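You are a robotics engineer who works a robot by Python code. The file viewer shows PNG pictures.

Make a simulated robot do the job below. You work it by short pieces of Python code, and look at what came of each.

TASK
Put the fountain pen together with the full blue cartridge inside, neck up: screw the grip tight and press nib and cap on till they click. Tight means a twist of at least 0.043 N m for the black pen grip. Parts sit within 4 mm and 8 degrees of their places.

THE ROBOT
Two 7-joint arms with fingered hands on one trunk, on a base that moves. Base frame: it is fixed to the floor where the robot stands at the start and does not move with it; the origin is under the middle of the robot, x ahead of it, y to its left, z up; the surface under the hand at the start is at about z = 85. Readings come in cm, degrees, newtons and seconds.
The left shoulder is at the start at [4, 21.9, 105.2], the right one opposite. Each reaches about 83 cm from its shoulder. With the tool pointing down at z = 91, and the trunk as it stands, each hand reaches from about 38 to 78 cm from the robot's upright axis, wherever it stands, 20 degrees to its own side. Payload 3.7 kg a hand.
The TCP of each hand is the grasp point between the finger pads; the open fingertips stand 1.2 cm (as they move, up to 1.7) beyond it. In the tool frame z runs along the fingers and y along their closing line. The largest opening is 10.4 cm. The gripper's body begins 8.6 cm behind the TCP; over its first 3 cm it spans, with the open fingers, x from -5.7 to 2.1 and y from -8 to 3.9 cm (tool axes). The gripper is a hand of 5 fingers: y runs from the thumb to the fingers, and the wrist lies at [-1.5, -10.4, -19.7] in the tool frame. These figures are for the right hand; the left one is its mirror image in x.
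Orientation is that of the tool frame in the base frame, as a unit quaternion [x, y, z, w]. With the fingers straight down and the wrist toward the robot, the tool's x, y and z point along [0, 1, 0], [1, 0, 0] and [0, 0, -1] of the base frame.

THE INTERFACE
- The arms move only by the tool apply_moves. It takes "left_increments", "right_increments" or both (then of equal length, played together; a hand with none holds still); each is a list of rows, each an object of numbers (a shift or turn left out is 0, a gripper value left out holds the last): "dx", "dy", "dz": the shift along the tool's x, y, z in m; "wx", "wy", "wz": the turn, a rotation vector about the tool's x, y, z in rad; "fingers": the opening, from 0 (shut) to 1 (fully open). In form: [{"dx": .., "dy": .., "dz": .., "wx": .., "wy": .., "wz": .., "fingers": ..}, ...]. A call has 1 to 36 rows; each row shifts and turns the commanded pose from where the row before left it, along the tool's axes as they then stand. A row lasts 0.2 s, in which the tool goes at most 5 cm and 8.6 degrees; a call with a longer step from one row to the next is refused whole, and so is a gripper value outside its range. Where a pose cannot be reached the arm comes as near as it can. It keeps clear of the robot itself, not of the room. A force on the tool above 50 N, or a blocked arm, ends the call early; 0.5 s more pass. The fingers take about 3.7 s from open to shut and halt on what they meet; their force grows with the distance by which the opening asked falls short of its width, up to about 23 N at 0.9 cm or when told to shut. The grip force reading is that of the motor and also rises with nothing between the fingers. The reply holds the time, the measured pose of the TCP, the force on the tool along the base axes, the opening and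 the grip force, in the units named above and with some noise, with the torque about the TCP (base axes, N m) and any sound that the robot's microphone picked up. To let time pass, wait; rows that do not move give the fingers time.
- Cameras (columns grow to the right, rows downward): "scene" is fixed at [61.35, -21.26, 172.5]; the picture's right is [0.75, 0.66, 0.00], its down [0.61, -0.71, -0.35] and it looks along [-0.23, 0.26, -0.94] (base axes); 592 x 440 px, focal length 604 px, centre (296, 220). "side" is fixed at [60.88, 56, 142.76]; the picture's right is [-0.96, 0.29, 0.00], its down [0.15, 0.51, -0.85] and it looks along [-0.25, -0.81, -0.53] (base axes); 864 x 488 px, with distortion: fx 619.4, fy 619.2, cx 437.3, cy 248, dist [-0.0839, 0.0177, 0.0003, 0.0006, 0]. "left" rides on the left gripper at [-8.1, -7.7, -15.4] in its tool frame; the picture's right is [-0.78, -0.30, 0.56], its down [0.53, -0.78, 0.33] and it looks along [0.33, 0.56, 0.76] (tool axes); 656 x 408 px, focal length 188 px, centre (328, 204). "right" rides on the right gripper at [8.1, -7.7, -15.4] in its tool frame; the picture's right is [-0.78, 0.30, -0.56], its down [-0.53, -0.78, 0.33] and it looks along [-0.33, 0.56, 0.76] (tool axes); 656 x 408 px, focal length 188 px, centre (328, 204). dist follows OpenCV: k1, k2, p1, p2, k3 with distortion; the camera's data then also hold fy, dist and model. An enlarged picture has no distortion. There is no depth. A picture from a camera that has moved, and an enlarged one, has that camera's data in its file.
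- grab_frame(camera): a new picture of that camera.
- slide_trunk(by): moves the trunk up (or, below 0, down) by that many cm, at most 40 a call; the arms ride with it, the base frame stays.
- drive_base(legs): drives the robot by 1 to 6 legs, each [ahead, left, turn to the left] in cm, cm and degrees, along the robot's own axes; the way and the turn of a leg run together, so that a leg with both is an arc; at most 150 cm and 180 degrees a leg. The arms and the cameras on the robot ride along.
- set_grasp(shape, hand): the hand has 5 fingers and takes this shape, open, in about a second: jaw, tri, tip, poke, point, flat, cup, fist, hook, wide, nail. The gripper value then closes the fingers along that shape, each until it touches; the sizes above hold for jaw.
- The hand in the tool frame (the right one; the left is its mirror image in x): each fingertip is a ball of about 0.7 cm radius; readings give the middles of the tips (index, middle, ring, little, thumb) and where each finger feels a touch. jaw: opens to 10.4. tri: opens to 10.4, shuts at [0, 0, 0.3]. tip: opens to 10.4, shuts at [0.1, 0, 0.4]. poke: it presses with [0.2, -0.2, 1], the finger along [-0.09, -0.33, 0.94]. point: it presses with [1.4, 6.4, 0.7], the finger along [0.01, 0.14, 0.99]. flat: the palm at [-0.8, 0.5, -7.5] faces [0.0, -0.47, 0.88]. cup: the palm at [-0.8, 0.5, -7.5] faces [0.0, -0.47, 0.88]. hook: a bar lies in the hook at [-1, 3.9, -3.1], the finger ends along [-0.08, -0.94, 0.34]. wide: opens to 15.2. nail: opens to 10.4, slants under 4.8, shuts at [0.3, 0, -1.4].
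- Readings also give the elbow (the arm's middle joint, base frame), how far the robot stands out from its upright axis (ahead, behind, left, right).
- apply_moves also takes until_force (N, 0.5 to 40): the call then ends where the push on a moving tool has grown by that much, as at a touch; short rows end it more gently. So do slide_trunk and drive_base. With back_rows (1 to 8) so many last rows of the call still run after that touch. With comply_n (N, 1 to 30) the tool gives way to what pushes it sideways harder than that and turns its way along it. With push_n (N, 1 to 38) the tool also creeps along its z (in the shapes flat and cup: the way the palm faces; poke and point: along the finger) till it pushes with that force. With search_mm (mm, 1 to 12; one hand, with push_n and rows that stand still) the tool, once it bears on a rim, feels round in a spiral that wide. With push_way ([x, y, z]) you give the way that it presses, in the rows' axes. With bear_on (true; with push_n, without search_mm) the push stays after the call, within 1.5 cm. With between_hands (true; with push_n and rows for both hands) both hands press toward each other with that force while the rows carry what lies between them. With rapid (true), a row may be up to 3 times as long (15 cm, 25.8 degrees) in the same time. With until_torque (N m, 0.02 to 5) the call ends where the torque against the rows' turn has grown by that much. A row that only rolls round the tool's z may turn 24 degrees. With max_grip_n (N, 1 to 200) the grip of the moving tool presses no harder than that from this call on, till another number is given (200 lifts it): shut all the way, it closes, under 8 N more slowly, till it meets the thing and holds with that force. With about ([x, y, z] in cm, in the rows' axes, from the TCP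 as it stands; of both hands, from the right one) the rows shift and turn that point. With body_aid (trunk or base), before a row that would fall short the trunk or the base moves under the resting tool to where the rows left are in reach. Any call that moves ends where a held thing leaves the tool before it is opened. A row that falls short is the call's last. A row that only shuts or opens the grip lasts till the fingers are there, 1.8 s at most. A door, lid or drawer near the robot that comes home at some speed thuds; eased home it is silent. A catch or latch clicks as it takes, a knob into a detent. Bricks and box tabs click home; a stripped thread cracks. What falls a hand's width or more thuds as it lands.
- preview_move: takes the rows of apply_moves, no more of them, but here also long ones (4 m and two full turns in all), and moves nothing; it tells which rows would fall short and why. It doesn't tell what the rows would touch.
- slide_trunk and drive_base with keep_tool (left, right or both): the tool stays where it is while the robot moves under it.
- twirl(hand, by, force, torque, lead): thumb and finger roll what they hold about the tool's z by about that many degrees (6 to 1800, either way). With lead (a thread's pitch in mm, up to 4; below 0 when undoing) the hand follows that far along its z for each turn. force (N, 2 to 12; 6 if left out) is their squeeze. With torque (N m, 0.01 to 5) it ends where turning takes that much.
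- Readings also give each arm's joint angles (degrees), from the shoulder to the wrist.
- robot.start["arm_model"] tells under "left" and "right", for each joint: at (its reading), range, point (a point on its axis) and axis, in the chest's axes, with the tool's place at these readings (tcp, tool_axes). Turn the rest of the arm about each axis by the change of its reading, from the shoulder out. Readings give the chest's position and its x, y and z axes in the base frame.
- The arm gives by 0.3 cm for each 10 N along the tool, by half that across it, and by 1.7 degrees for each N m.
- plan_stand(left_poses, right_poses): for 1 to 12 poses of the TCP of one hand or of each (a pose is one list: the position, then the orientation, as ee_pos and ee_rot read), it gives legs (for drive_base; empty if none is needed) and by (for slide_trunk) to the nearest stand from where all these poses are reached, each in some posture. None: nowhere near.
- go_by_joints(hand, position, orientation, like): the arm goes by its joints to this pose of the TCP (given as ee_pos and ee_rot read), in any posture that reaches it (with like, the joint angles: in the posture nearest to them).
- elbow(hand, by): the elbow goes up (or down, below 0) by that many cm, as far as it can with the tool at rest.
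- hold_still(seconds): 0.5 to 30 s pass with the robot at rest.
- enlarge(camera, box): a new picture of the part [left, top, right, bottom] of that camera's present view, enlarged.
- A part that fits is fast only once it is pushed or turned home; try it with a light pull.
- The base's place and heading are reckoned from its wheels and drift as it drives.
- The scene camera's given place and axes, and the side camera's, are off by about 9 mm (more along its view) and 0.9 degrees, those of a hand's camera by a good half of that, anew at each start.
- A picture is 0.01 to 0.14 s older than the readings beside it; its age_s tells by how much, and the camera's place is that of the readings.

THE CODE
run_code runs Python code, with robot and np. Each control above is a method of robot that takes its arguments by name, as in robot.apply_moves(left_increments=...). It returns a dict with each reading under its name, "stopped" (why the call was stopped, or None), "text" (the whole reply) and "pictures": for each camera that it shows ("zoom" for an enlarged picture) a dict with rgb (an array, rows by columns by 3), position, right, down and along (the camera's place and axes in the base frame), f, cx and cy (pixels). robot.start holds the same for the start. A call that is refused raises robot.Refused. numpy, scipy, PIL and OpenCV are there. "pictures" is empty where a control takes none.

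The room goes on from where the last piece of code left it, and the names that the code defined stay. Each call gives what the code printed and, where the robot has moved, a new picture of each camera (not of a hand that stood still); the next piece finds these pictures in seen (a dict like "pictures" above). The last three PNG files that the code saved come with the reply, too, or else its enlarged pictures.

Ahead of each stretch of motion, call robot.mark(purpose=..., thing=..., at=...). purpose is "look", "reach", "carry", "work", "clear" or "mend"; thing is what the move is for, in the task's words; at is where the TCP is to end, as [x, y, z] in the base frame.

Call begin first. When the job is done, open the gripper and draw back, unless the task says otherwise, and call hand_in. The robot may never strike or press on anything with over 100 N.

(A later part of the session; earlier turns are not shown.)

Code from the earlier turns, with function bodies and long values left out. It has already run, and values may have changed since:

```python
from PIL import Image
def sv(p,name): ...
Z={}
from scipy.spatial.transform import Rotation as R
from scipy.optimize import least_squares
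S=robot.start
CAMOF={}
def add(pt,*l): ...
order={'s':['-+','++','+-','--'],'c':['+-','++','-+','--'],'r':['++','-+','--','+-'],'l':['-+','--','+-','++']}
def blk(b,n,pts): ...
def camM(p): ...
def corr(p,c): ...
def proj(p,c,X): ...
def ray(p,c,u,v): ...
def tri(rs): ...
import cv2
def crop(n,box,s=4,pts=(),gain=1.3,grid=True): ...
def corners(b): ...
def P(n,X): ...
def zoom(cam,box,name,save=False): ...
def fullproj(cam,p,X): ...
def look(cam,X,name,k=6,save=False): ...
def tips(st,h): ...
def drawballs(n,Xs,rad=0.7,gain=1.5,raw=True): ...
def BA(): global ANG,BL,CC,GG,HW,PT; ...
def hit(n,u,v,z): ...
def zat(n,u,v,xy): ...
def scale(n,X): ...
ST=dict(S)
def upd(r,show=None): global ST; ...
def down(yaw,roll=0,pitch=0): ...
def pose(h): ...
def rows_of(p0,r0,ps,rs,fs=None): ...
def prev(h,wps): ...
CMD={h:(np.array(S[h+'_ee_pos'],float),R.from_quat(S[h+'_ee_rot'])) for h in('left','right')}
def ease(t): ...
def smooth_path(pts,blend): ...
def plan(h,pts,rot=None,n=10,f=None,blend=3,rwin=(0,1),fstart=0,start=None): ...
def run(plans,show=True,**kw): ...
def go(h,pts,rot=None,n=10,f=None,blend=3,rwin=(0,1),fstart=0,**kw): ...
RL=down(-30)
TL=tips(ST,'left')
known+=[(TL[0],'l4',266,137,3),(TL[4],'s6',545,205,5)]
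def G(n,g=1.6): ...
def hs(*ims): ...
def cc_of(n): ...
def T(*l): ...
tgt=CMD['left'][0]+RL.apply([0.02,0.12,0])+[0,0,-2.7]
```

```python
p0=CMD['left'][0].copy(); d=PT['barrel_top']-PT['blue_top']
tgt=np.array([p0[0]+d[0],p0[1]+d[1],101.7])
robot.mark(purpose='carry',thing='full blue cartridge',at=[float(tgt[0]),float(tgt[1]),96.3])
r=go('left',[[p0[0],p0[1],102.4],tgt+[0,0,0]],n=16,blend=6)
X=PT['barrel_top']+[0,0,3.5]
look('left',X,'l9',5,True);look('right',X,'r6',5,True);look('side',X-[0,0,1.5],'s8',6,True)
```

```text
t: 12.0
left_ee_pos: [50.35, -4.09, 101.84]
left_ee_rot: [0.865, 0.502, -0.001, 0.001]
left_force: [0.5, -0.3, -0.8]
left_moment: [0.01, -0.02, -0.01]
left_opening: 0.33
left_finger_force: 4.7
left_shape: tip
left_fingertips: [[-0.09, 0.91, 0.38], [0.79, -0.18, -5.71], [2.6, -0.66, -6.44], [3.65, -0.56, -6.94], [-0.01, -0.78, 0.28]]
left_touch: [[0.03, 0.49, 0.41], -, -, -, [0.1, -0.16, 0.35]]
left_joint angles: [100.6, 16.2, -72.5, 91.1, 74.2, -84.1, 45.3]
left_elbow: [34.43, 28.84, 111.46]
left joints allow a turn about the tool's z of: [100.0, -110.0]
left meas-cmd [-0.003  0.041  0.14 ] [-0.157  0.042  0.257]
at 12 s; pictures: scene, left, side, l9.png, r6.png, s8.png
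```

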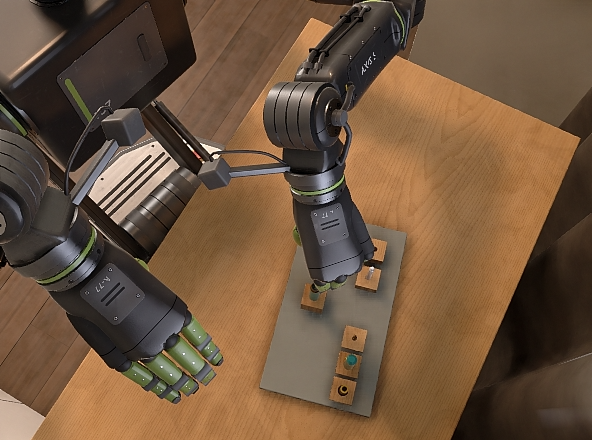

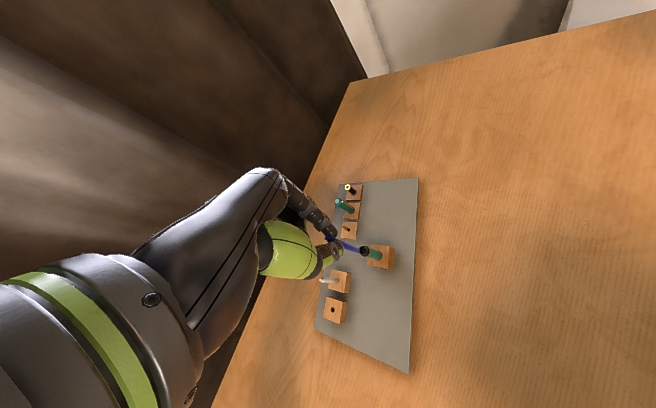

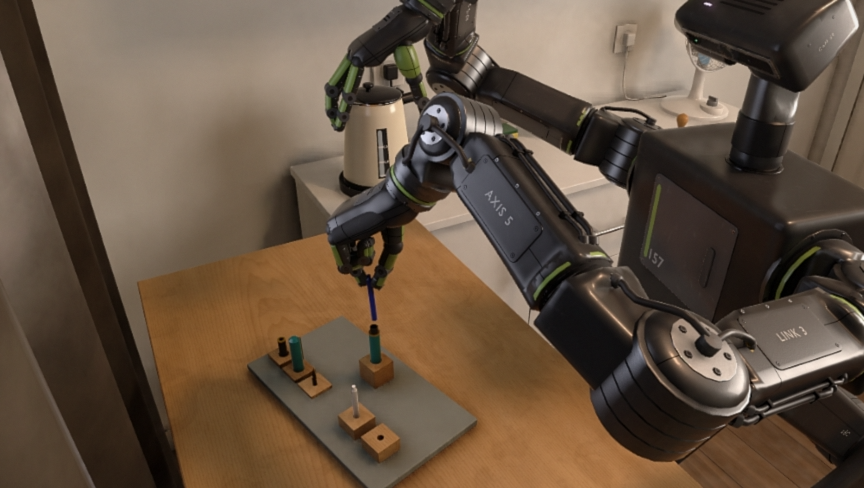

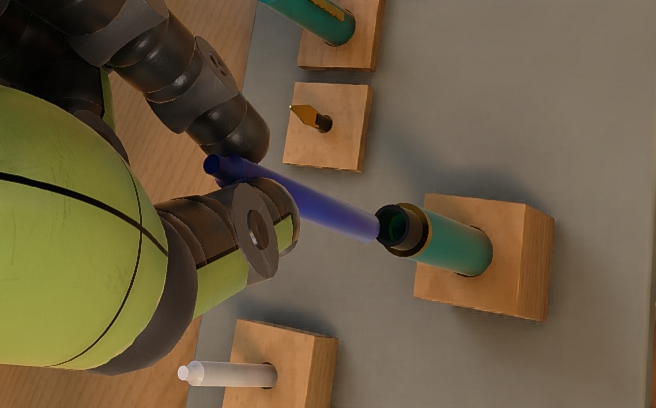

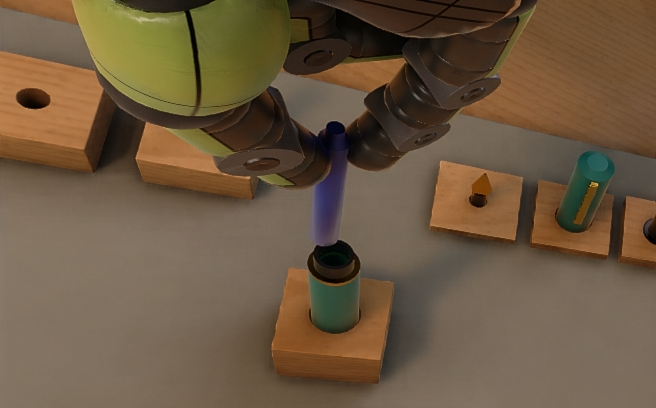

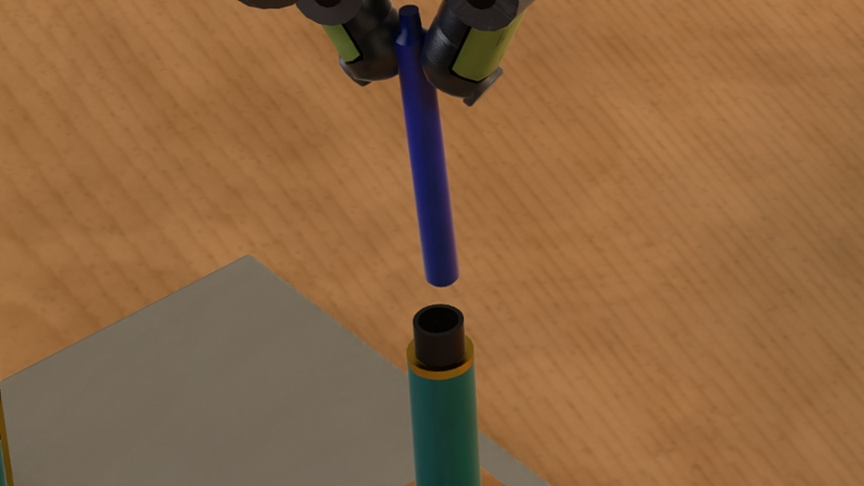

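```python
from scipy.ndimage import gaussian_filter
VC={}
def cc_of(n):
    if n in VC: return VC[n]
    c=CC[CAMOF[n]]; k=tuple(np.round(Z[n]['position'],0))
    return c+GG.get(k,0) if CAMOF[n] in('left','right') else c
def P(n,X): return proj(Z[n],cc_of(n),np.array(X,float))
def pnp(n,pairs):
    c0=CC[CAMOF[n]];Xs=np.array([p[0] for p in pairs]);uv=np.array([p[1:] for p in pairs])
    f=lambda d: np.r_[(proj(Z[n],c0+d,Xs)-uv).ravel(),d/np.array([.12,.12,.12,.2,.2,.2])]
    s=least_squares(f,np.zeros(6),loss='soft_l1',f_scale=2);VC[n]=c0+s.x;print(n,'pnp',s.x,np.round(s.fun[:-6],1))
def bc(b,pts,kind):
    u=np.array([np.cos(ANG),np.sin(ANG),0]);v=np.array([np.sin(ANG),-np.cos(ANG),0])
    return [(BL[b]+HW*(u*(1 if k[0]=='+' else -1)+v*(1 if k[1]=='+' else -1)),p[0],p[1]) for k,p in zip(order[kind],pts) if p]
def rect(n,X,z0,z1,hw=1.5,ppc=80):
    C,_=corr(Z[n],cc_of(n));d=np.array([X[0]-C[0],X[1]-C[1],0]);d/=np.linalg.norm(d);e=np.array([d[1],-d[0],0])
    a=np.arange(-hw*ppc,hw*ppc+1)/ppc;z=z1-np.arange(int((z1-z0)*ppc)+1)/ppc
    W=np.array([X[0],X[1],0])+a[None,:,None]*e+z[:,None,None]*np.array([0,0,1.])
    uv=P(n,W).astype(np.float32)
    im=cv2.remap(np.asarray(Z[n]['rgb']).astype(np.uint8),uv[...,0],uv[...,1],cv2.INTER_CUBIC)
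    return im,a,z,e
def rectshow(ns,X,z0,z1,hw=1.5,ppc=80,g=1.6,name='o.png'):
    out=[]
    for n in ns:
        im,a,z,e=rect(n,X,z0,z1,hw,ppc);im=(255*(im/255.)**(1/g)).astype(np.uint8).copy()
        im[::4,len(a)//2]=(255,0,0)
        for zz in np.arange(np.ceil(z0*2)/2,z1,0.5):
            y=int(round((z1-zz)*ppc));cv2.line(im,(0,y),(10,y),(255,255,0),1);cv2.line(im,(len(a)//2-3,y),(len(a)//2+3,y),(255,0,0),1)
            if zz%1==0: cv2.putText(im,'%d'%zz,(12,y+4),0,0.4,(255,255,0),1)
        cv2.putText(im,'%s %.2f,%.2f'%(n,e[0],e[1]),(40,14),0,0.45,(0,255,255),1);out.append(im)
    Image.fromarray(np.hstack(out)).save(name)
def edges(n,X,za,zb,dia,guess=0,win=0.35,tol=0.08):
    im,a,z,e=rect(n,X,za,zb,2.0,100)
    im=np.sqrt(im.astype(float));g=gaussian_filter(im,(3,1.5,0),order=(0,1,0));g=np.sqrt((g.mean(0)**2).sum(-1))
    best=(-1,)
    for i in range(len(a)):
        for j in range(i+int((dia-tol)*100),min(len(a),i+int((dia+tol)*100)+1)):
            if abs((a[i]+a[j])/2-guess)<=win:
                s=np.sqrt(g[i]*g[j])
                if s>best[0]: best=(s,(a[i]+a[j])/2,a[j]-a[i])
    return e,best[1],best[2],best[0]
def centre(ns,X,za,zb,dia,**k):
    L=[edges(n,X,za,zb,dia,**k) for n in ns];A=np.array([l[0][:2] for l in L]);b=np.array([l[1] for l in L])
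    x=np.linalg.lstsq(A,b,rcond=None)[0]
    print('z %.2f'%((za+zb)/2),'off',x,'| per view',b,'dia',np.array([l[2] for l in L]),'res',A@x-b)
    return x
BT=PT['barrel_top'].copy()
pnp('l9',bc('barrel',[(426,194),(526,204),(516,316),(414,295)],'l')+bc('nib',[(296,82),(368,84),(358,171),(282,162)],'l')+[(PT['white_top'],183,373),(BT,391.5,226)])
rectshow(['s8','r6','l9'],BT,91,103)
centre(['s8','r6','l9'],BT,91.5,92.5,1.39)
for z in (96.3,97,98,99): centre(['s8','r6','l9'],BT,z,z+0.4,0.7)
print(T(('s8',408.5,11),('r6',335,128),('l9',211,165)),T(('s8',442,277),('r6',326.5,237)),T(('s8',438,319),('r6',333.5,255)))
```

```text
l9 pnp [ 0.002 -0.016  0.02   0.089  0.001  0.071] [-0.2 -1.   0.1  0.3  0.6 -0.7 -0.1  1.5 -0.5  0.1  0.4  1.2 -1.1 -1.1  0.8  0.3  0.1 -0.2 -0.3 -0.2]
z 92.00 off [ 0.02 -0.02] | per view [-0.02   0.035  0.02 ] dia [1.34 1.41 1.38] res [-0.003 -0.007  0.005]
z 96.50 off [-0.051  0.151] | per view [ 0.075 -0.15  -0.16 ] dia [0.65 0.72 0.62] res [-0.    -0.001  0.001]
z 97.20 off [-0.008  0.115] | per view [ 0.04 -0.06 -0.14] dia [0.66 0.62 0.64] res [-0.014 -0.036  0.028]
z 98.20 off [0.054 0.128] | per view [-0.015 -0.025 -0.14 ] dia [0.67 0.65 0.62] res [-0.017 -0.044  0.034]
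z 99.20 off [0.097 0.099] | per view [-0.065  0.02  -0.095] dia [0.67 0.64 0.63] res [-0.015 -0.04   0.03 ]
(array([ 50.452,  -4.087, 102.591]), [0.027, 0.066, 0.068]) (array([50.111, -3.986, 96.065]), [0.027, 0.027]) (array([50.18 , -4.162, 94.846]), [0.009, 0.009])
at 12 s; pictures: o.png
```

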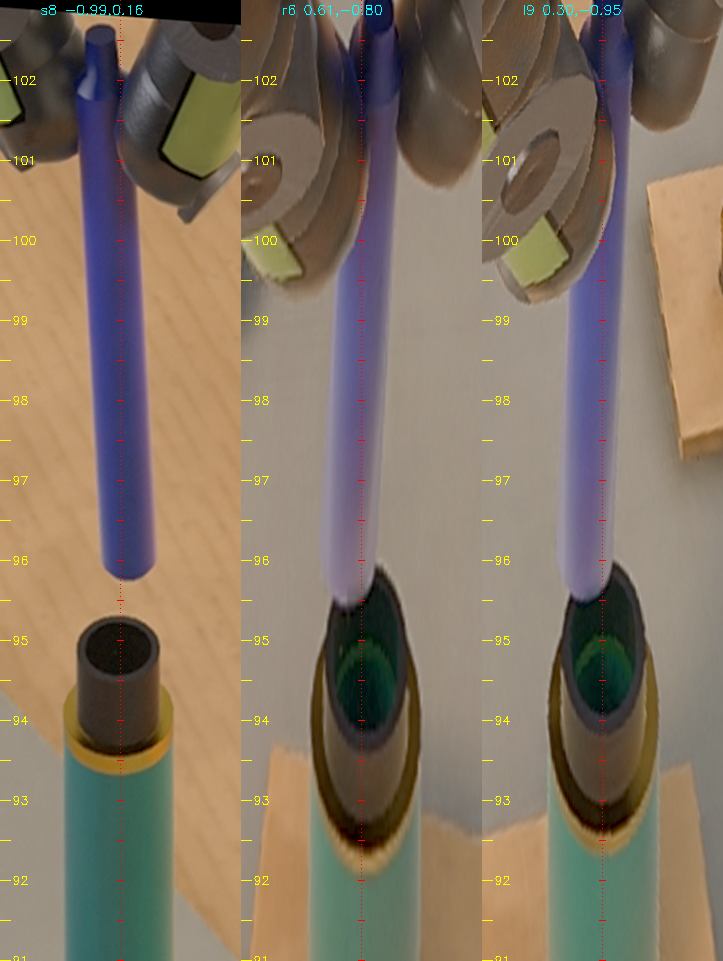

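```python
def align(h,foot,axis,foot_new,axis_new=(0,0,1)):
    p,r=CMD[h];a=np.array(axis,float);a/=np.linalg.norm(a);b=np.array(axis_new,float);b/=np.linalg.norm(b)
    Q=R.from_rotvec(np.cross(a,b))
    return np.array(foot_new)+Q.apply(p-np.array(foot)),Q*r
BA0=BT+[0.02,-0.02,0]
p,rr=align('left',[BT[0]-0.075,BT[1]+0.165,96.05],[0.345,-0.12,6.5],[BA0[0],BA0[1],95.15])
r=go('left',p,rr,n=5)
X=BT+[0,0,2.5]
look('left',X,'l10',5);look('right',X,'r7',6);look('side',X-[0,0,0.5],'s9',6)
sv(Z['l10'],'l10.png')
rectshow(['s9','r7','l10'],BA0,91,102)
ns=['s9','r7','l10']
centre(ns,BA0,91.5,92.5,1.39)
for z in (95.4,96.3,97,98,99): centre(ns,BA0,z,z+0.4,0.7,tol=0.04)
```

```text
t: 13.0
left_ee_pos: [50.07, -4.11, 100.92]
left_ee_rot: [0.865, 0.501, 0.018, 0.02]
left_force: [0.4, -0.1, 0.6]
left_moment: [0.0, 0.0, -0.05]
left_opening: 0.33
left_finger_force: 4.8
left_shape: tip
left_fingertips: [[-0.09, 0.91, 0.38], [0.79, -0.18, -5.71], [2.6, -0.66, -6.44], [3.65, -0.56, -6.94], [-0.01, -0.78, 0.28]]
left_touch: [[-0.01, 0.48, 0.36], -, -, -, [0.17, -0.23, 0.31]]
left_joint angles: [99.3, 17.8, -73.2, 95.5, 70.5, -82.2, 47.9]
left_elbow: [34.43, 29.86, 111.01]
left joints allow a turn about the tool's z of: [110.0, -110.0]
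left meas-cmd [-0.079  0.101  0.112] [0.098 0.105 0.16 ]
z 92.00 off [0.011 0.019] | per view [ 0.    0.01 -0.03] dia [1.34 1.4  1.34] res [-0.008 -0.019  0.014]
z 95.60 off [-0.004  0.088] | per view [ 0.015 -0.08  -0.08 ] dia [0.65 0.72 0.68] res [ 0.003  0.008 -0.006]
z 96.50 off [0.005 0.107] | per view [ 0.02  -0.065 -0.115] dia [0.66 0.71 0.65] res [-0.007 -0.017  0.013]
z 97.20 off [0.016 0.126] | per view [ 0.02  -0.055 -0.145] dia [0.66 0.71 0.65] res [-0.015 -0.036  0.027]
z 98.20 off [-0.048 -0.081] | per view [ 0.015 -0.01   0.1  ] dia [0.67 0.66 0.74] res [ 0.019  0.045 -0.034]
z 99.20 off [0.072 0.251] | per view [ 0.015 -0.05  -0.305] dia [0.67 0.74 0.73] res [-0.045 -0.107  0.08 ]
at 13 s; pictures: scene, left, side, l10.png, o.png
```

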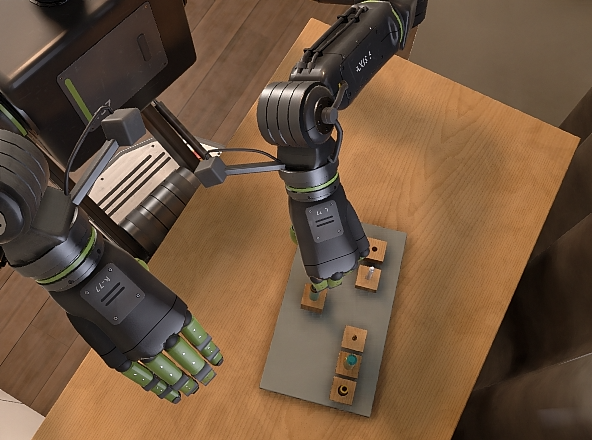

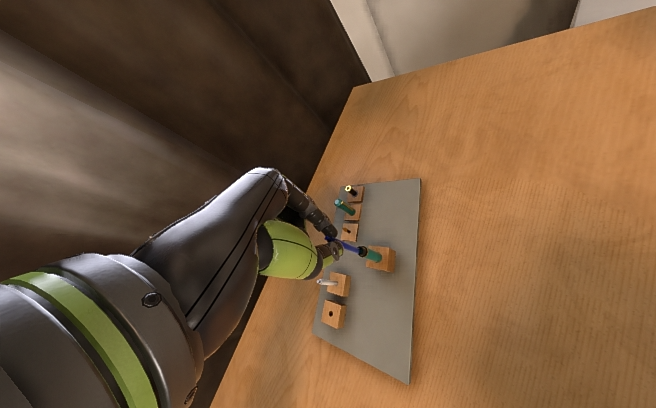

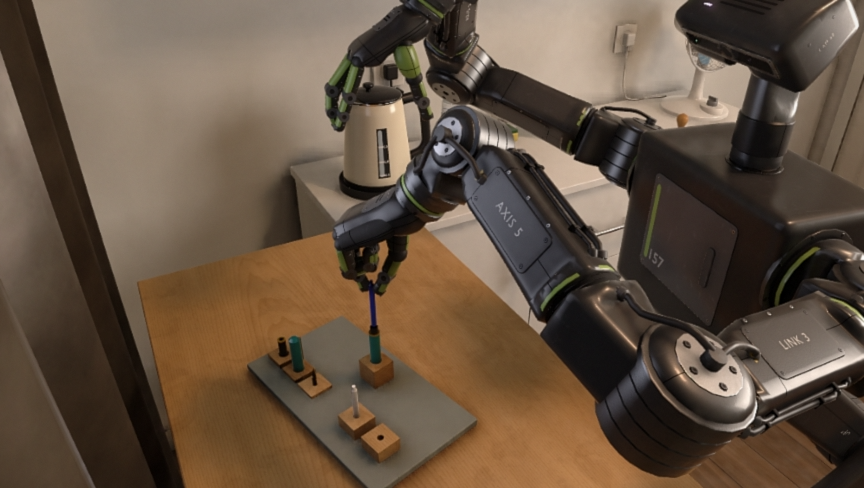

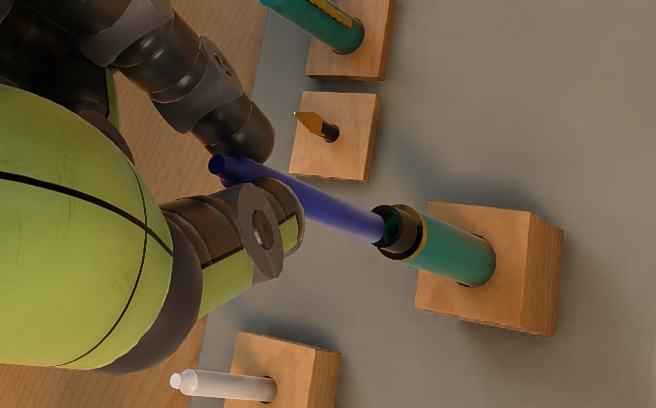

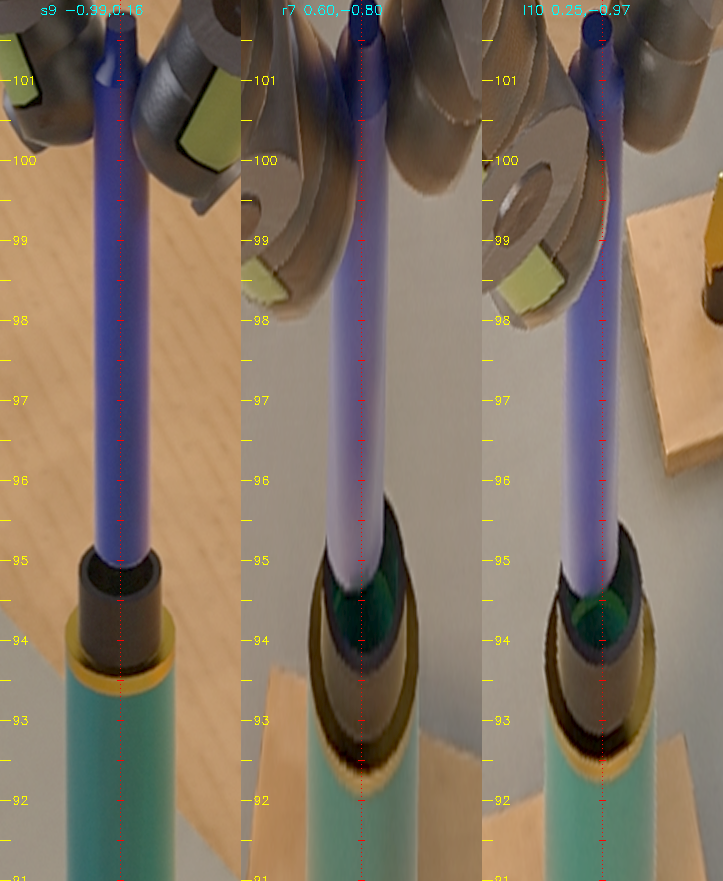

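```python
r=go('left',CMD['left'][0]+[0.02,-0.13,-0.12],n=2,show=False)
look('left',X,'l10',6);look('right',X,'r7',6);look('side',X-[0,0,0.5],'s9',6)
rectshow(['s9','r7','l10'],BA0,92,98,hw=1.25,ppc=120)
```

```text
left meas-cmd [-0.079  0.111  0.182] [0.138 0.264 0.258]
at 14 s; pictures: scene, side, o.png
```

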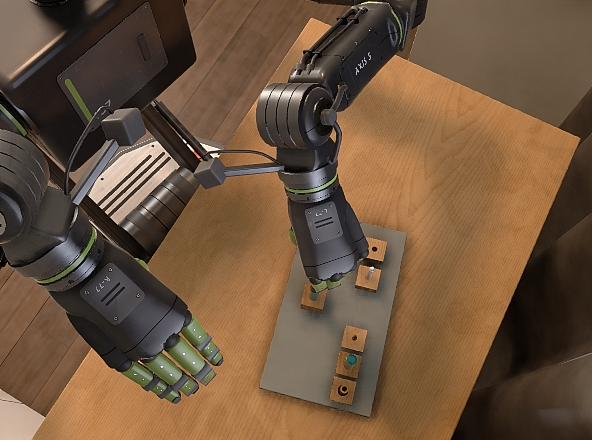

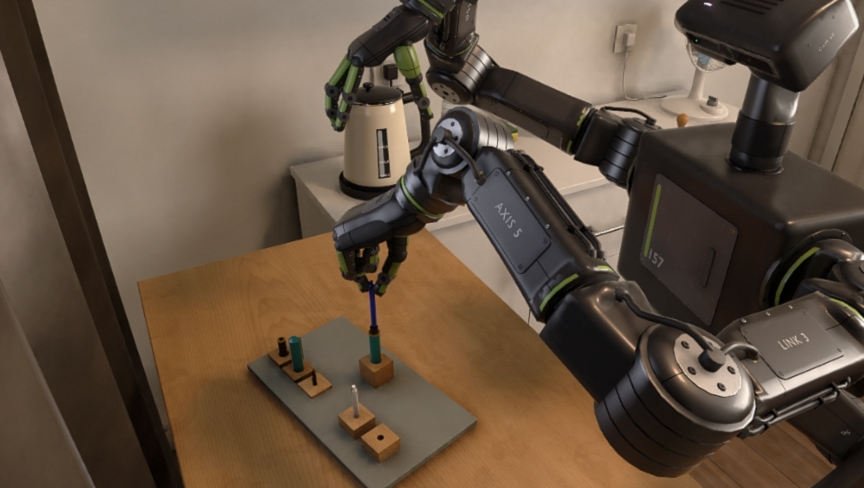

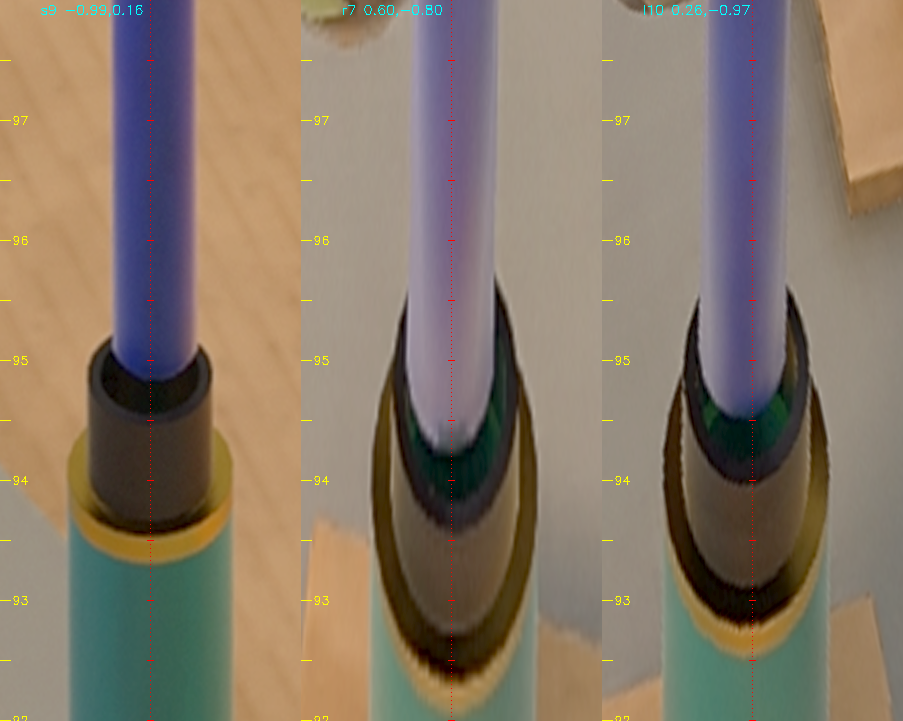

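```python
p0=CMD['left'][0]
r=go('left',[p0+[0.035,-0.022,-0.04],p0+[0.035,-0.022,-0.9]],n=5,blend=0.02,until_force=2.5)
look('left',X,'l10',6);look('right',X,'r7',6);look('side',X-[0,0,0.5],'s9',6)
rectshow(['s9','r7','l10'],BA0,92,102,hw=1.5,ppc=80)
```

```text
t: 14.9
left_ee_pos: [50.18, -4.38, 100.48]
left_ee_rot: [0.865, 0.502, 0.017, 0.019]
left_force: [0.1, -0.9, 1.1]
left_moment: [0.0, 0.0, -0.04]
left_opening: 0.53
left_finger_force: 5.0
left_shape: tip
left_fingertips: [[-0.14, 0.86, 0.3], [0.79, -0.18, -5.71], [2.52, -0.52, -6.4], [3.65, -0.56, -6.94], [-0.01, -0.78, 0.28]]
left_touch: [[-0.01, 0.42, 0.3], -, -, -, [0.04, -0.32, 0.29]]
left_joint angles: [98.8, 17.5, -73.4, 95.5, 70.0, -81.9, 48.1]
left_elbow: [34.47, 29.35, 110.48]
left joints allow a turn about the tool's z of: [110.0, -110.0]
stopped in row 4 (left hand): the force on the tool changed by as much as was asked; the commanded pose now lies on the row's line, as far along as the tool got
left meas-cmd [-0.024 -0.017  0.692] [0.138 0.264 0.258]
at 15 s; pictures: scene, side, o.png
```

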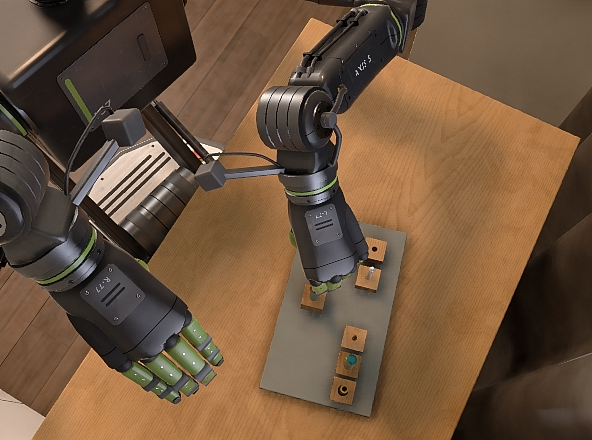

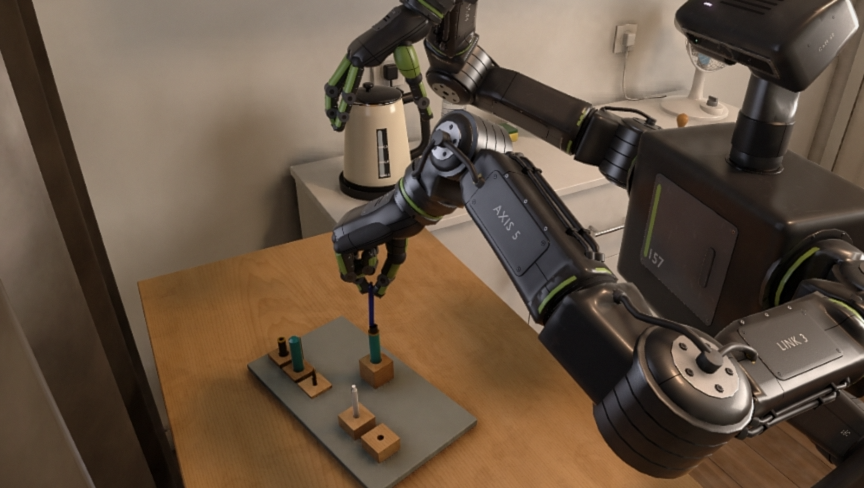

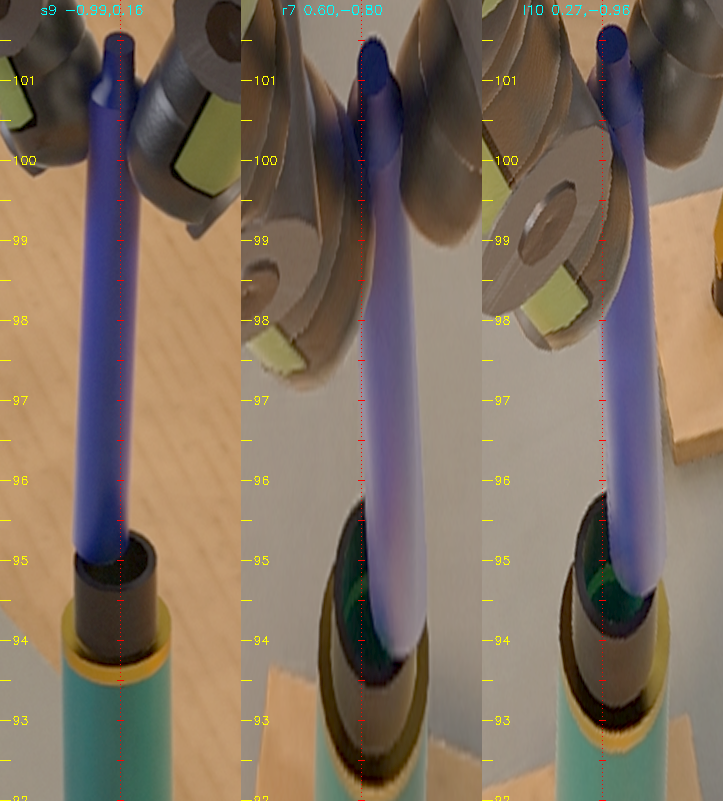

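```python
CMD['left']=(np.array([50.204,-4.363,100.48]),CMD['left'][1])
robot.mark(purpose='mend',thing='full blue cartridge',at=[50.2,-4.3,100.8])
r=go('left',CMD['left'][0]+[0,0,0.35],n=2)
def trio(X,k=6):
    look('left',X,'L',k);look('right',X,'Rr',k);look('side',X,'Sd',6)
trio(X);rectshow(['Sd','Rr','L'],BA0,92,102,hw=1.5,ppc=80)
```

```text
t: 15.6
left_ee_pos: [50.1, -4.31, 100.89]
left_ee_rot: [0.865, 0.502, 0.017, 0.019]
left_force: [0.3, -0.7, 0.8]
left_moment: [-0.02, 0.02, 0.01]
left_opening: 0.53
left_finger_force: 4.7
left_shape: tip
left_fingertips: [[-0.14, 0.86, 0.3], [0.79, -0.18, -5.71], [2.52, -0.52, -6.4], [3.65, -0.56, -6.94], [-0.06, -0.89, 0.33]]
left_touch: [[-0.03, 0.37, 0.28], -, -, -, [-0.04, -0.29, 0.29]]
left_joint angles: [99.1, 17.5, -73.2, 95.3, 70.3, -82.2, 47.9]
left_elbow: [34.49, 29.53, 110.37]
left joints allow a turn about the tool's z of: [110.0, -110.0]
left meas-cmd [-0.104  0.053  0.06 ] [0.138 0.264 0.258]
at 16 s; pictures: scene, left, side, o.png
```

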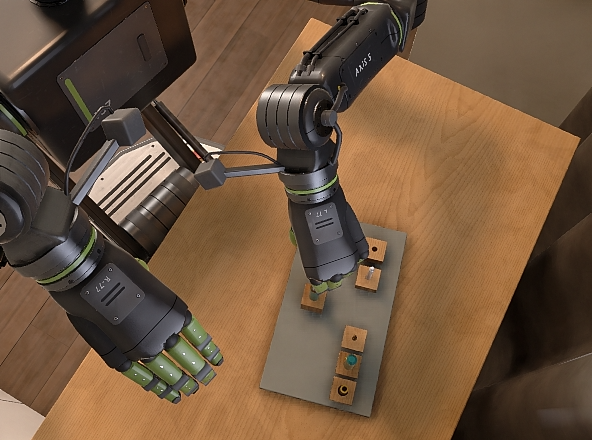

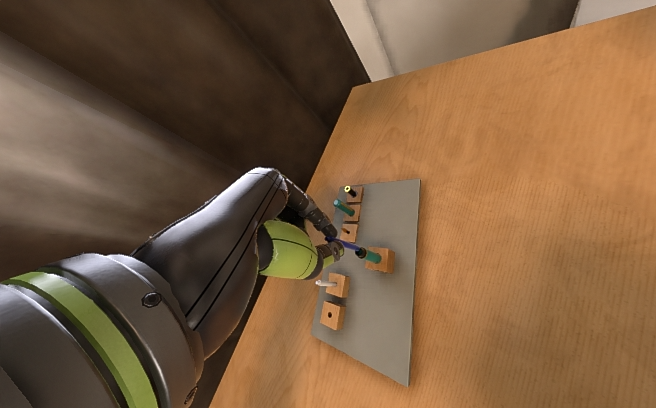

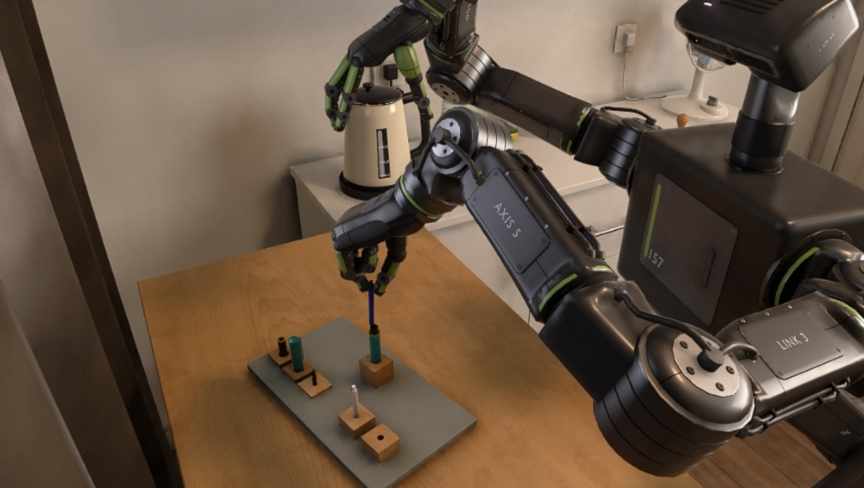

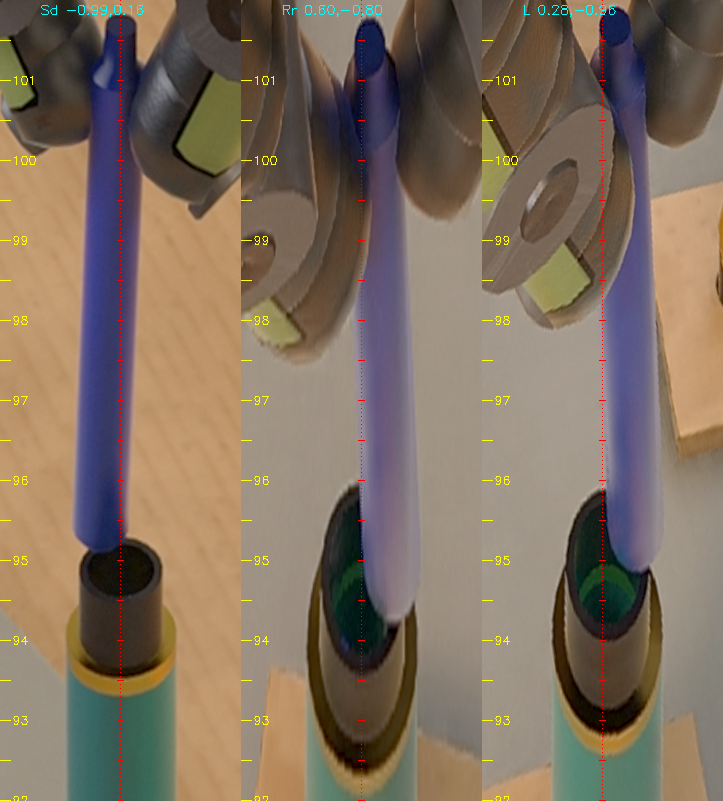

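```python
robot.mark(purpose='carry',thing='full blue cartridge',at=[50.2,-4.25,96.3])
p,rr=align('left',[BA0[0]+0.21,BA0[1]-0.30,95.13],[-0.23,0.19,6.5],[BA0[0]-0.02,BA0[1]+0.015,95.0])
print(p)
r=go('left',[p+[0,0,0.13],p],rr,n=5,blend=0.05,rwin=(0,0.6))
def trio(X,k=6):
    look('left',X,'L',k);look('right',X,'Rr',k);look('side',X,'Sd',6)
trio(X);rectshow(['Sd','Rr','L'],BA0,92,98,hw=1.25,ppc=120)
```

```text
[ 50.176  -4.215 100.702]
t: 16.8
left_ee_pos: [50.11, -4.18, 100.76]
left_ee_rot: [0.866, 0.499, 0.013, -0.002]
left_force: [0.1, 0.6, -0.8]
left_moment: [-0.01, 0.0, 0.0]
left_opening: 0.53
left_finger_force: 4.8
left_shape: tip
left_fingertips: [[-0.14, 0.86, 0.3], [0.79, -0.18, -5.71], [2.52, -0.52, -6.4], [3.65, -0.56, -6.94], [-0.06, -0.89, 0.33]]
left_touch: [[-0.05, 0.39, 0.31], -, -, -, [-0.05, -0.29, 0.27]]
left_joint angles: [99.7, 16.4, -73.4, 93.1, 72.1, -83.8, 46.1]
left_elbow: [34.32, 29.14, 111.03]
left joints allow a turn about the tool's z of: [110.0, -110.0]
left meas-cmd [-0.066  0.035  0.058] [ 0.328 -0.165 -0.07 ]
at 17 s; pictures: scene, side, o.png
```

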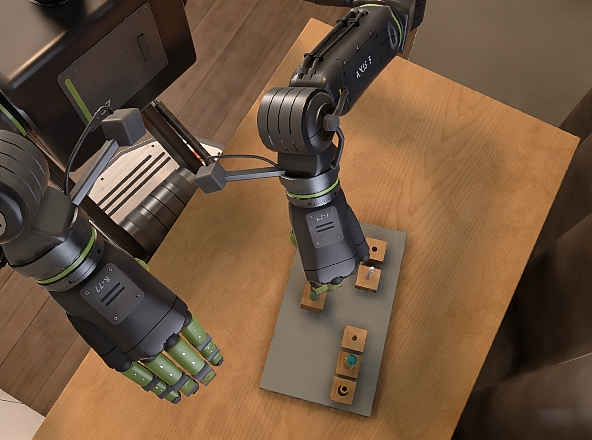

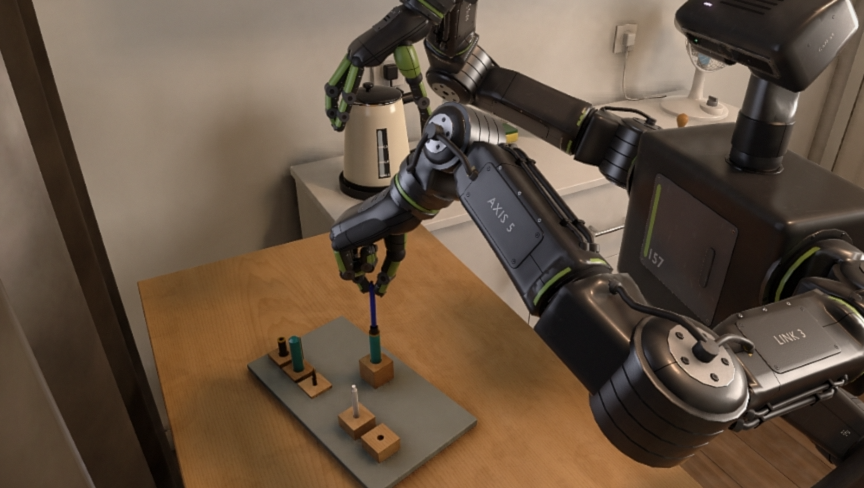

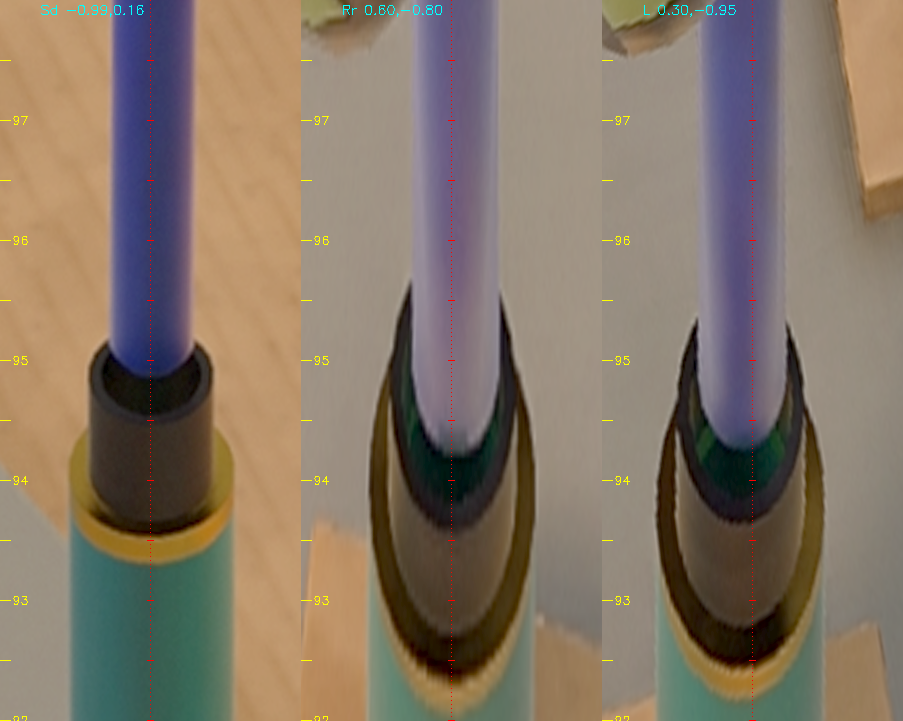

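```python
r=go('left',CMD['left'][0]+[-0.015,0.025,-0.17],n=2,show=False)
trio(X);rectshow(['Sd','Rr','L'],BA0,92,98,hw=1.25,ppc=120)
```

```text
left meas-cmd [-0.111 -0.05  -0.032] [ 0.228 -0.222 -0.071]
at 18 s; pictures: scene, side, o.png
```

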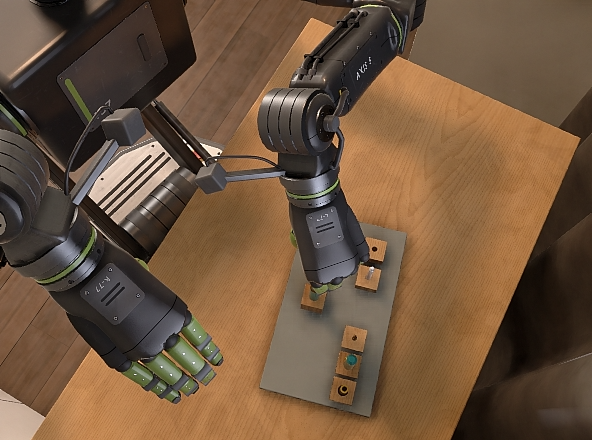

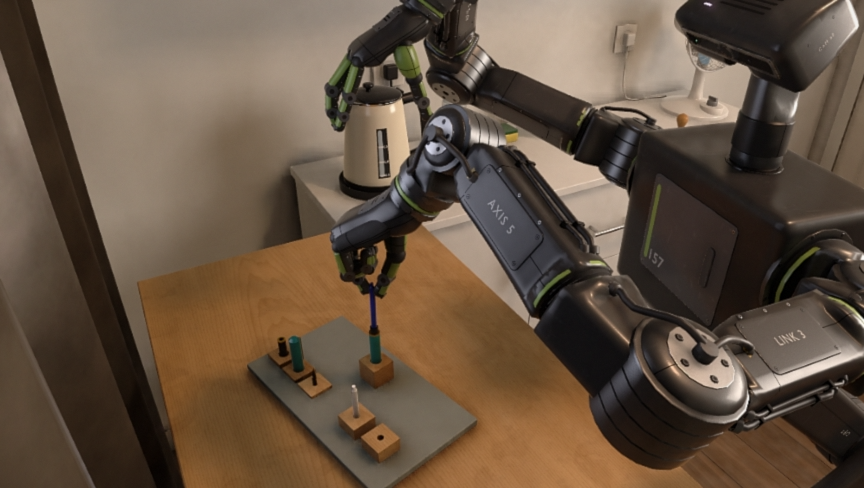

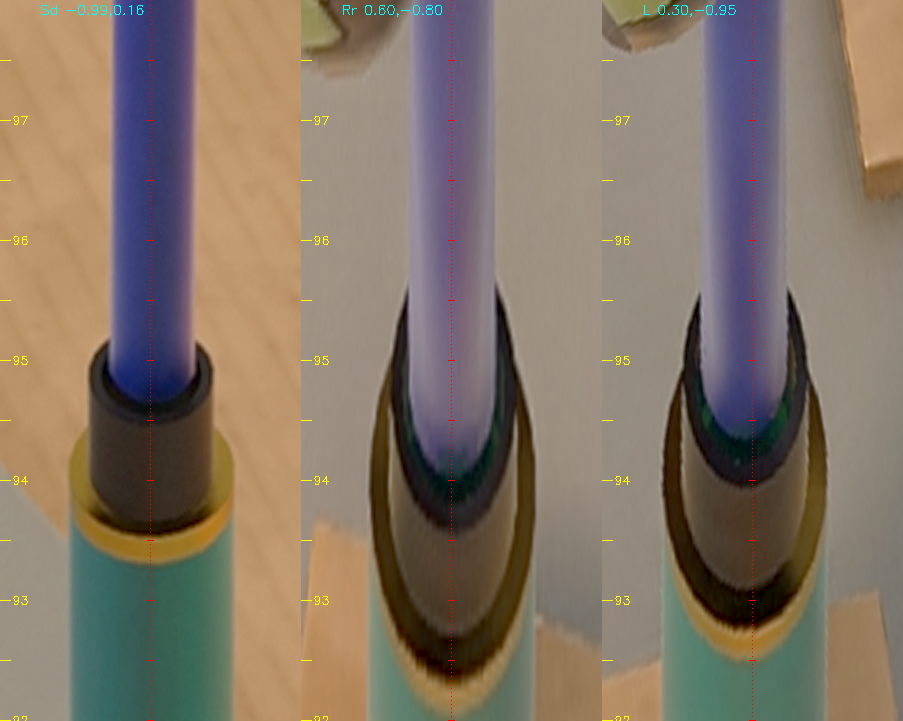

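```python
def steps(h,dzs,**kw):
    p0,r0=CMD[h];ps=[p0+[0,0,z] for z in np.cumsum(dzs)]
    r=run({h:(rows_of(p0,r0,ps,[r0]*len(ps)),(ps[-1],r0))},**kw)
    if r['stopped']: CMD[h]=(np.array([p0[0],p0[1],pose(h)[0][2]]),r0)
    return r
r=steps('left',[-.07,-.07,-.1,-.15,-.25,-.4,-.45,-.45,-.45,-.45,-.45,-.45,-.35,-.2,-.1],until_force=2.5)
X=BT+[0,0,0.5]
trio(X);Image.fromarray(hs(G('Sd')[:,200:700],G('Rr'),G('L'))).save('o.png')
```

```text
t: 20.8
left_ee_pos: [50.3, -4.06, 96.16]
left_ee_rot: [0.866, 0.499, 0.013, -0.001]
left_force: [-1.0, 0.3, 0.6]
left_moment: [-0.02, 0.01, 0.01]
left_opening: 0.16
left_finger_force: 5.6
left_shape: tip
left_fingertips: [[-0.03, 1.04, 0.38], [0.79, -0.18, -5.71], [2.52, -0.52, -6.4], [3.65, -0.56, -6.94], [0.04, -0.84, 0.27]]
left_touch: [[-0.04, 0.48, 0.45], -, -, -, [0.22, -0.24, 0.3]]
left_joint angles: [94.9, 17.8, -75.8, 96.8, 67.4, -80.9, 48.4]
left_elbow: [34.83, 29.66, 108.2]
left joints allow a turn about the tool's z of: [120.0, -120.0]
left meas-cmd [0.139 0.13  0.018] [ 0.228 -0.222 -0.071]
at 21 s; pictures: scene, left, side, o.png
```

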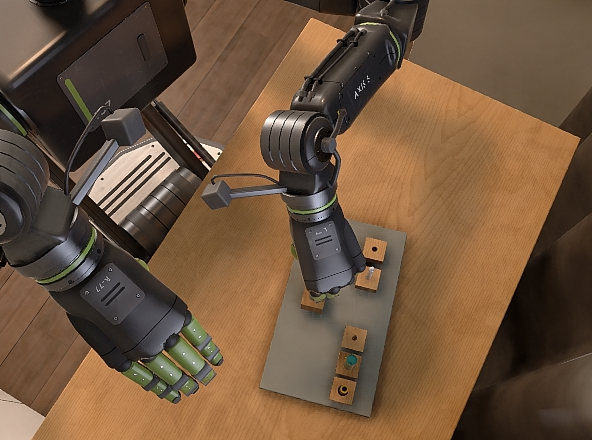

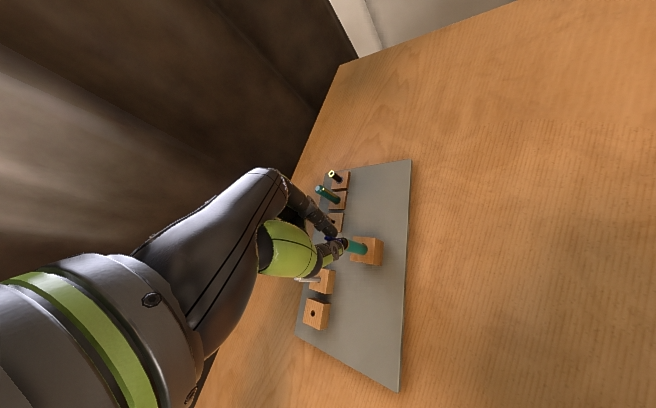

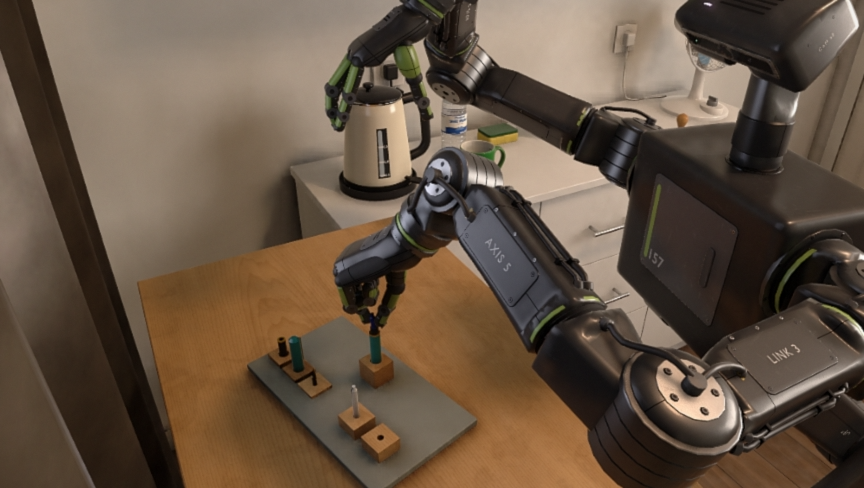

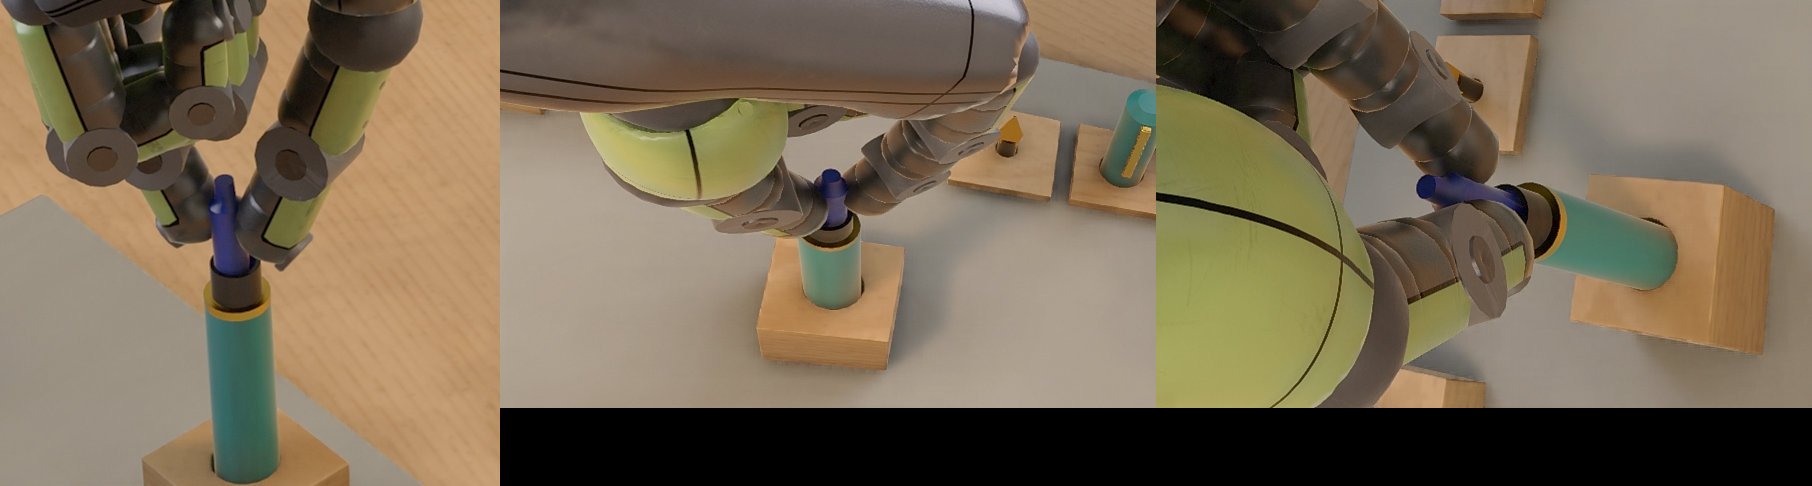

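```python
robot.mark(purpose='clear',thing='full blue cartridge',at=[50.2,-4.2,96.1])
r=upd(robot.apply_moves(left_increments=[{'fingers':0.3}]),'left')
trio(X);Image.fromarray(hs(G('Sd')[:,200:700],G('Rr'),G('L'))).save('o.png')
for yaw in (27,35):
    prev('left',[([50.2,-4.1,96],down(0,-15)),([50.2,-4.1,95],down(yaw,-45)),([50.1,-3.8,91.5],down(yaw,-70))])
```

```text
t: 22.2
left_ee_pos: [50.29, -4.07, 96.17]
left_ee_rot: [0.866, 0.499, 0.013, -0.001]
left_force: [-0.9, 0.8, -0.2]
left_mean force: [0.23, 0.03, -0.06]
left_moment: [0.02, 0.02, -0.01]
left_opening: 3.22
left_finger_force: 0.0
left_shape: tip
left_fingertips: [[0.04, 2.31, 0.34], [0.75, -0.51, -4.85], [2.51, -0.71, -5.57], [3.73, -0.82, -6.2], [-0.02, -2.36, 0.32]]
left_joint angles: [94.9, 17.7, -75.8, 96.7, 67.4, -80.9, 48.4]
left_elbow: [34.63, 29.63, 108.11]
left joints allow a turn about the tool's z of: [120.0, -120.0]
every row is in reach
left fingertips at the last pose, as now bent (base frame): [[52.2, -3.2, 91.3], [47.3, 0.2, 92.4], [46.6, 1.2, 91.0], [46.0, 2.0, 90.1], [48.0, -5.3, 91.4]]
every row is in reach
left fingertips at the last pose, as now bent (base frame): [[52.1, -2.9, 91.3], [46.8, -0.2, 92.4], [45.9, 0.7, 91.0], [45.2, 1.4, 90.1], [48.2, -5.6, 91.4]]
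at 22 s; pictures: scene, left, side, o.png
```

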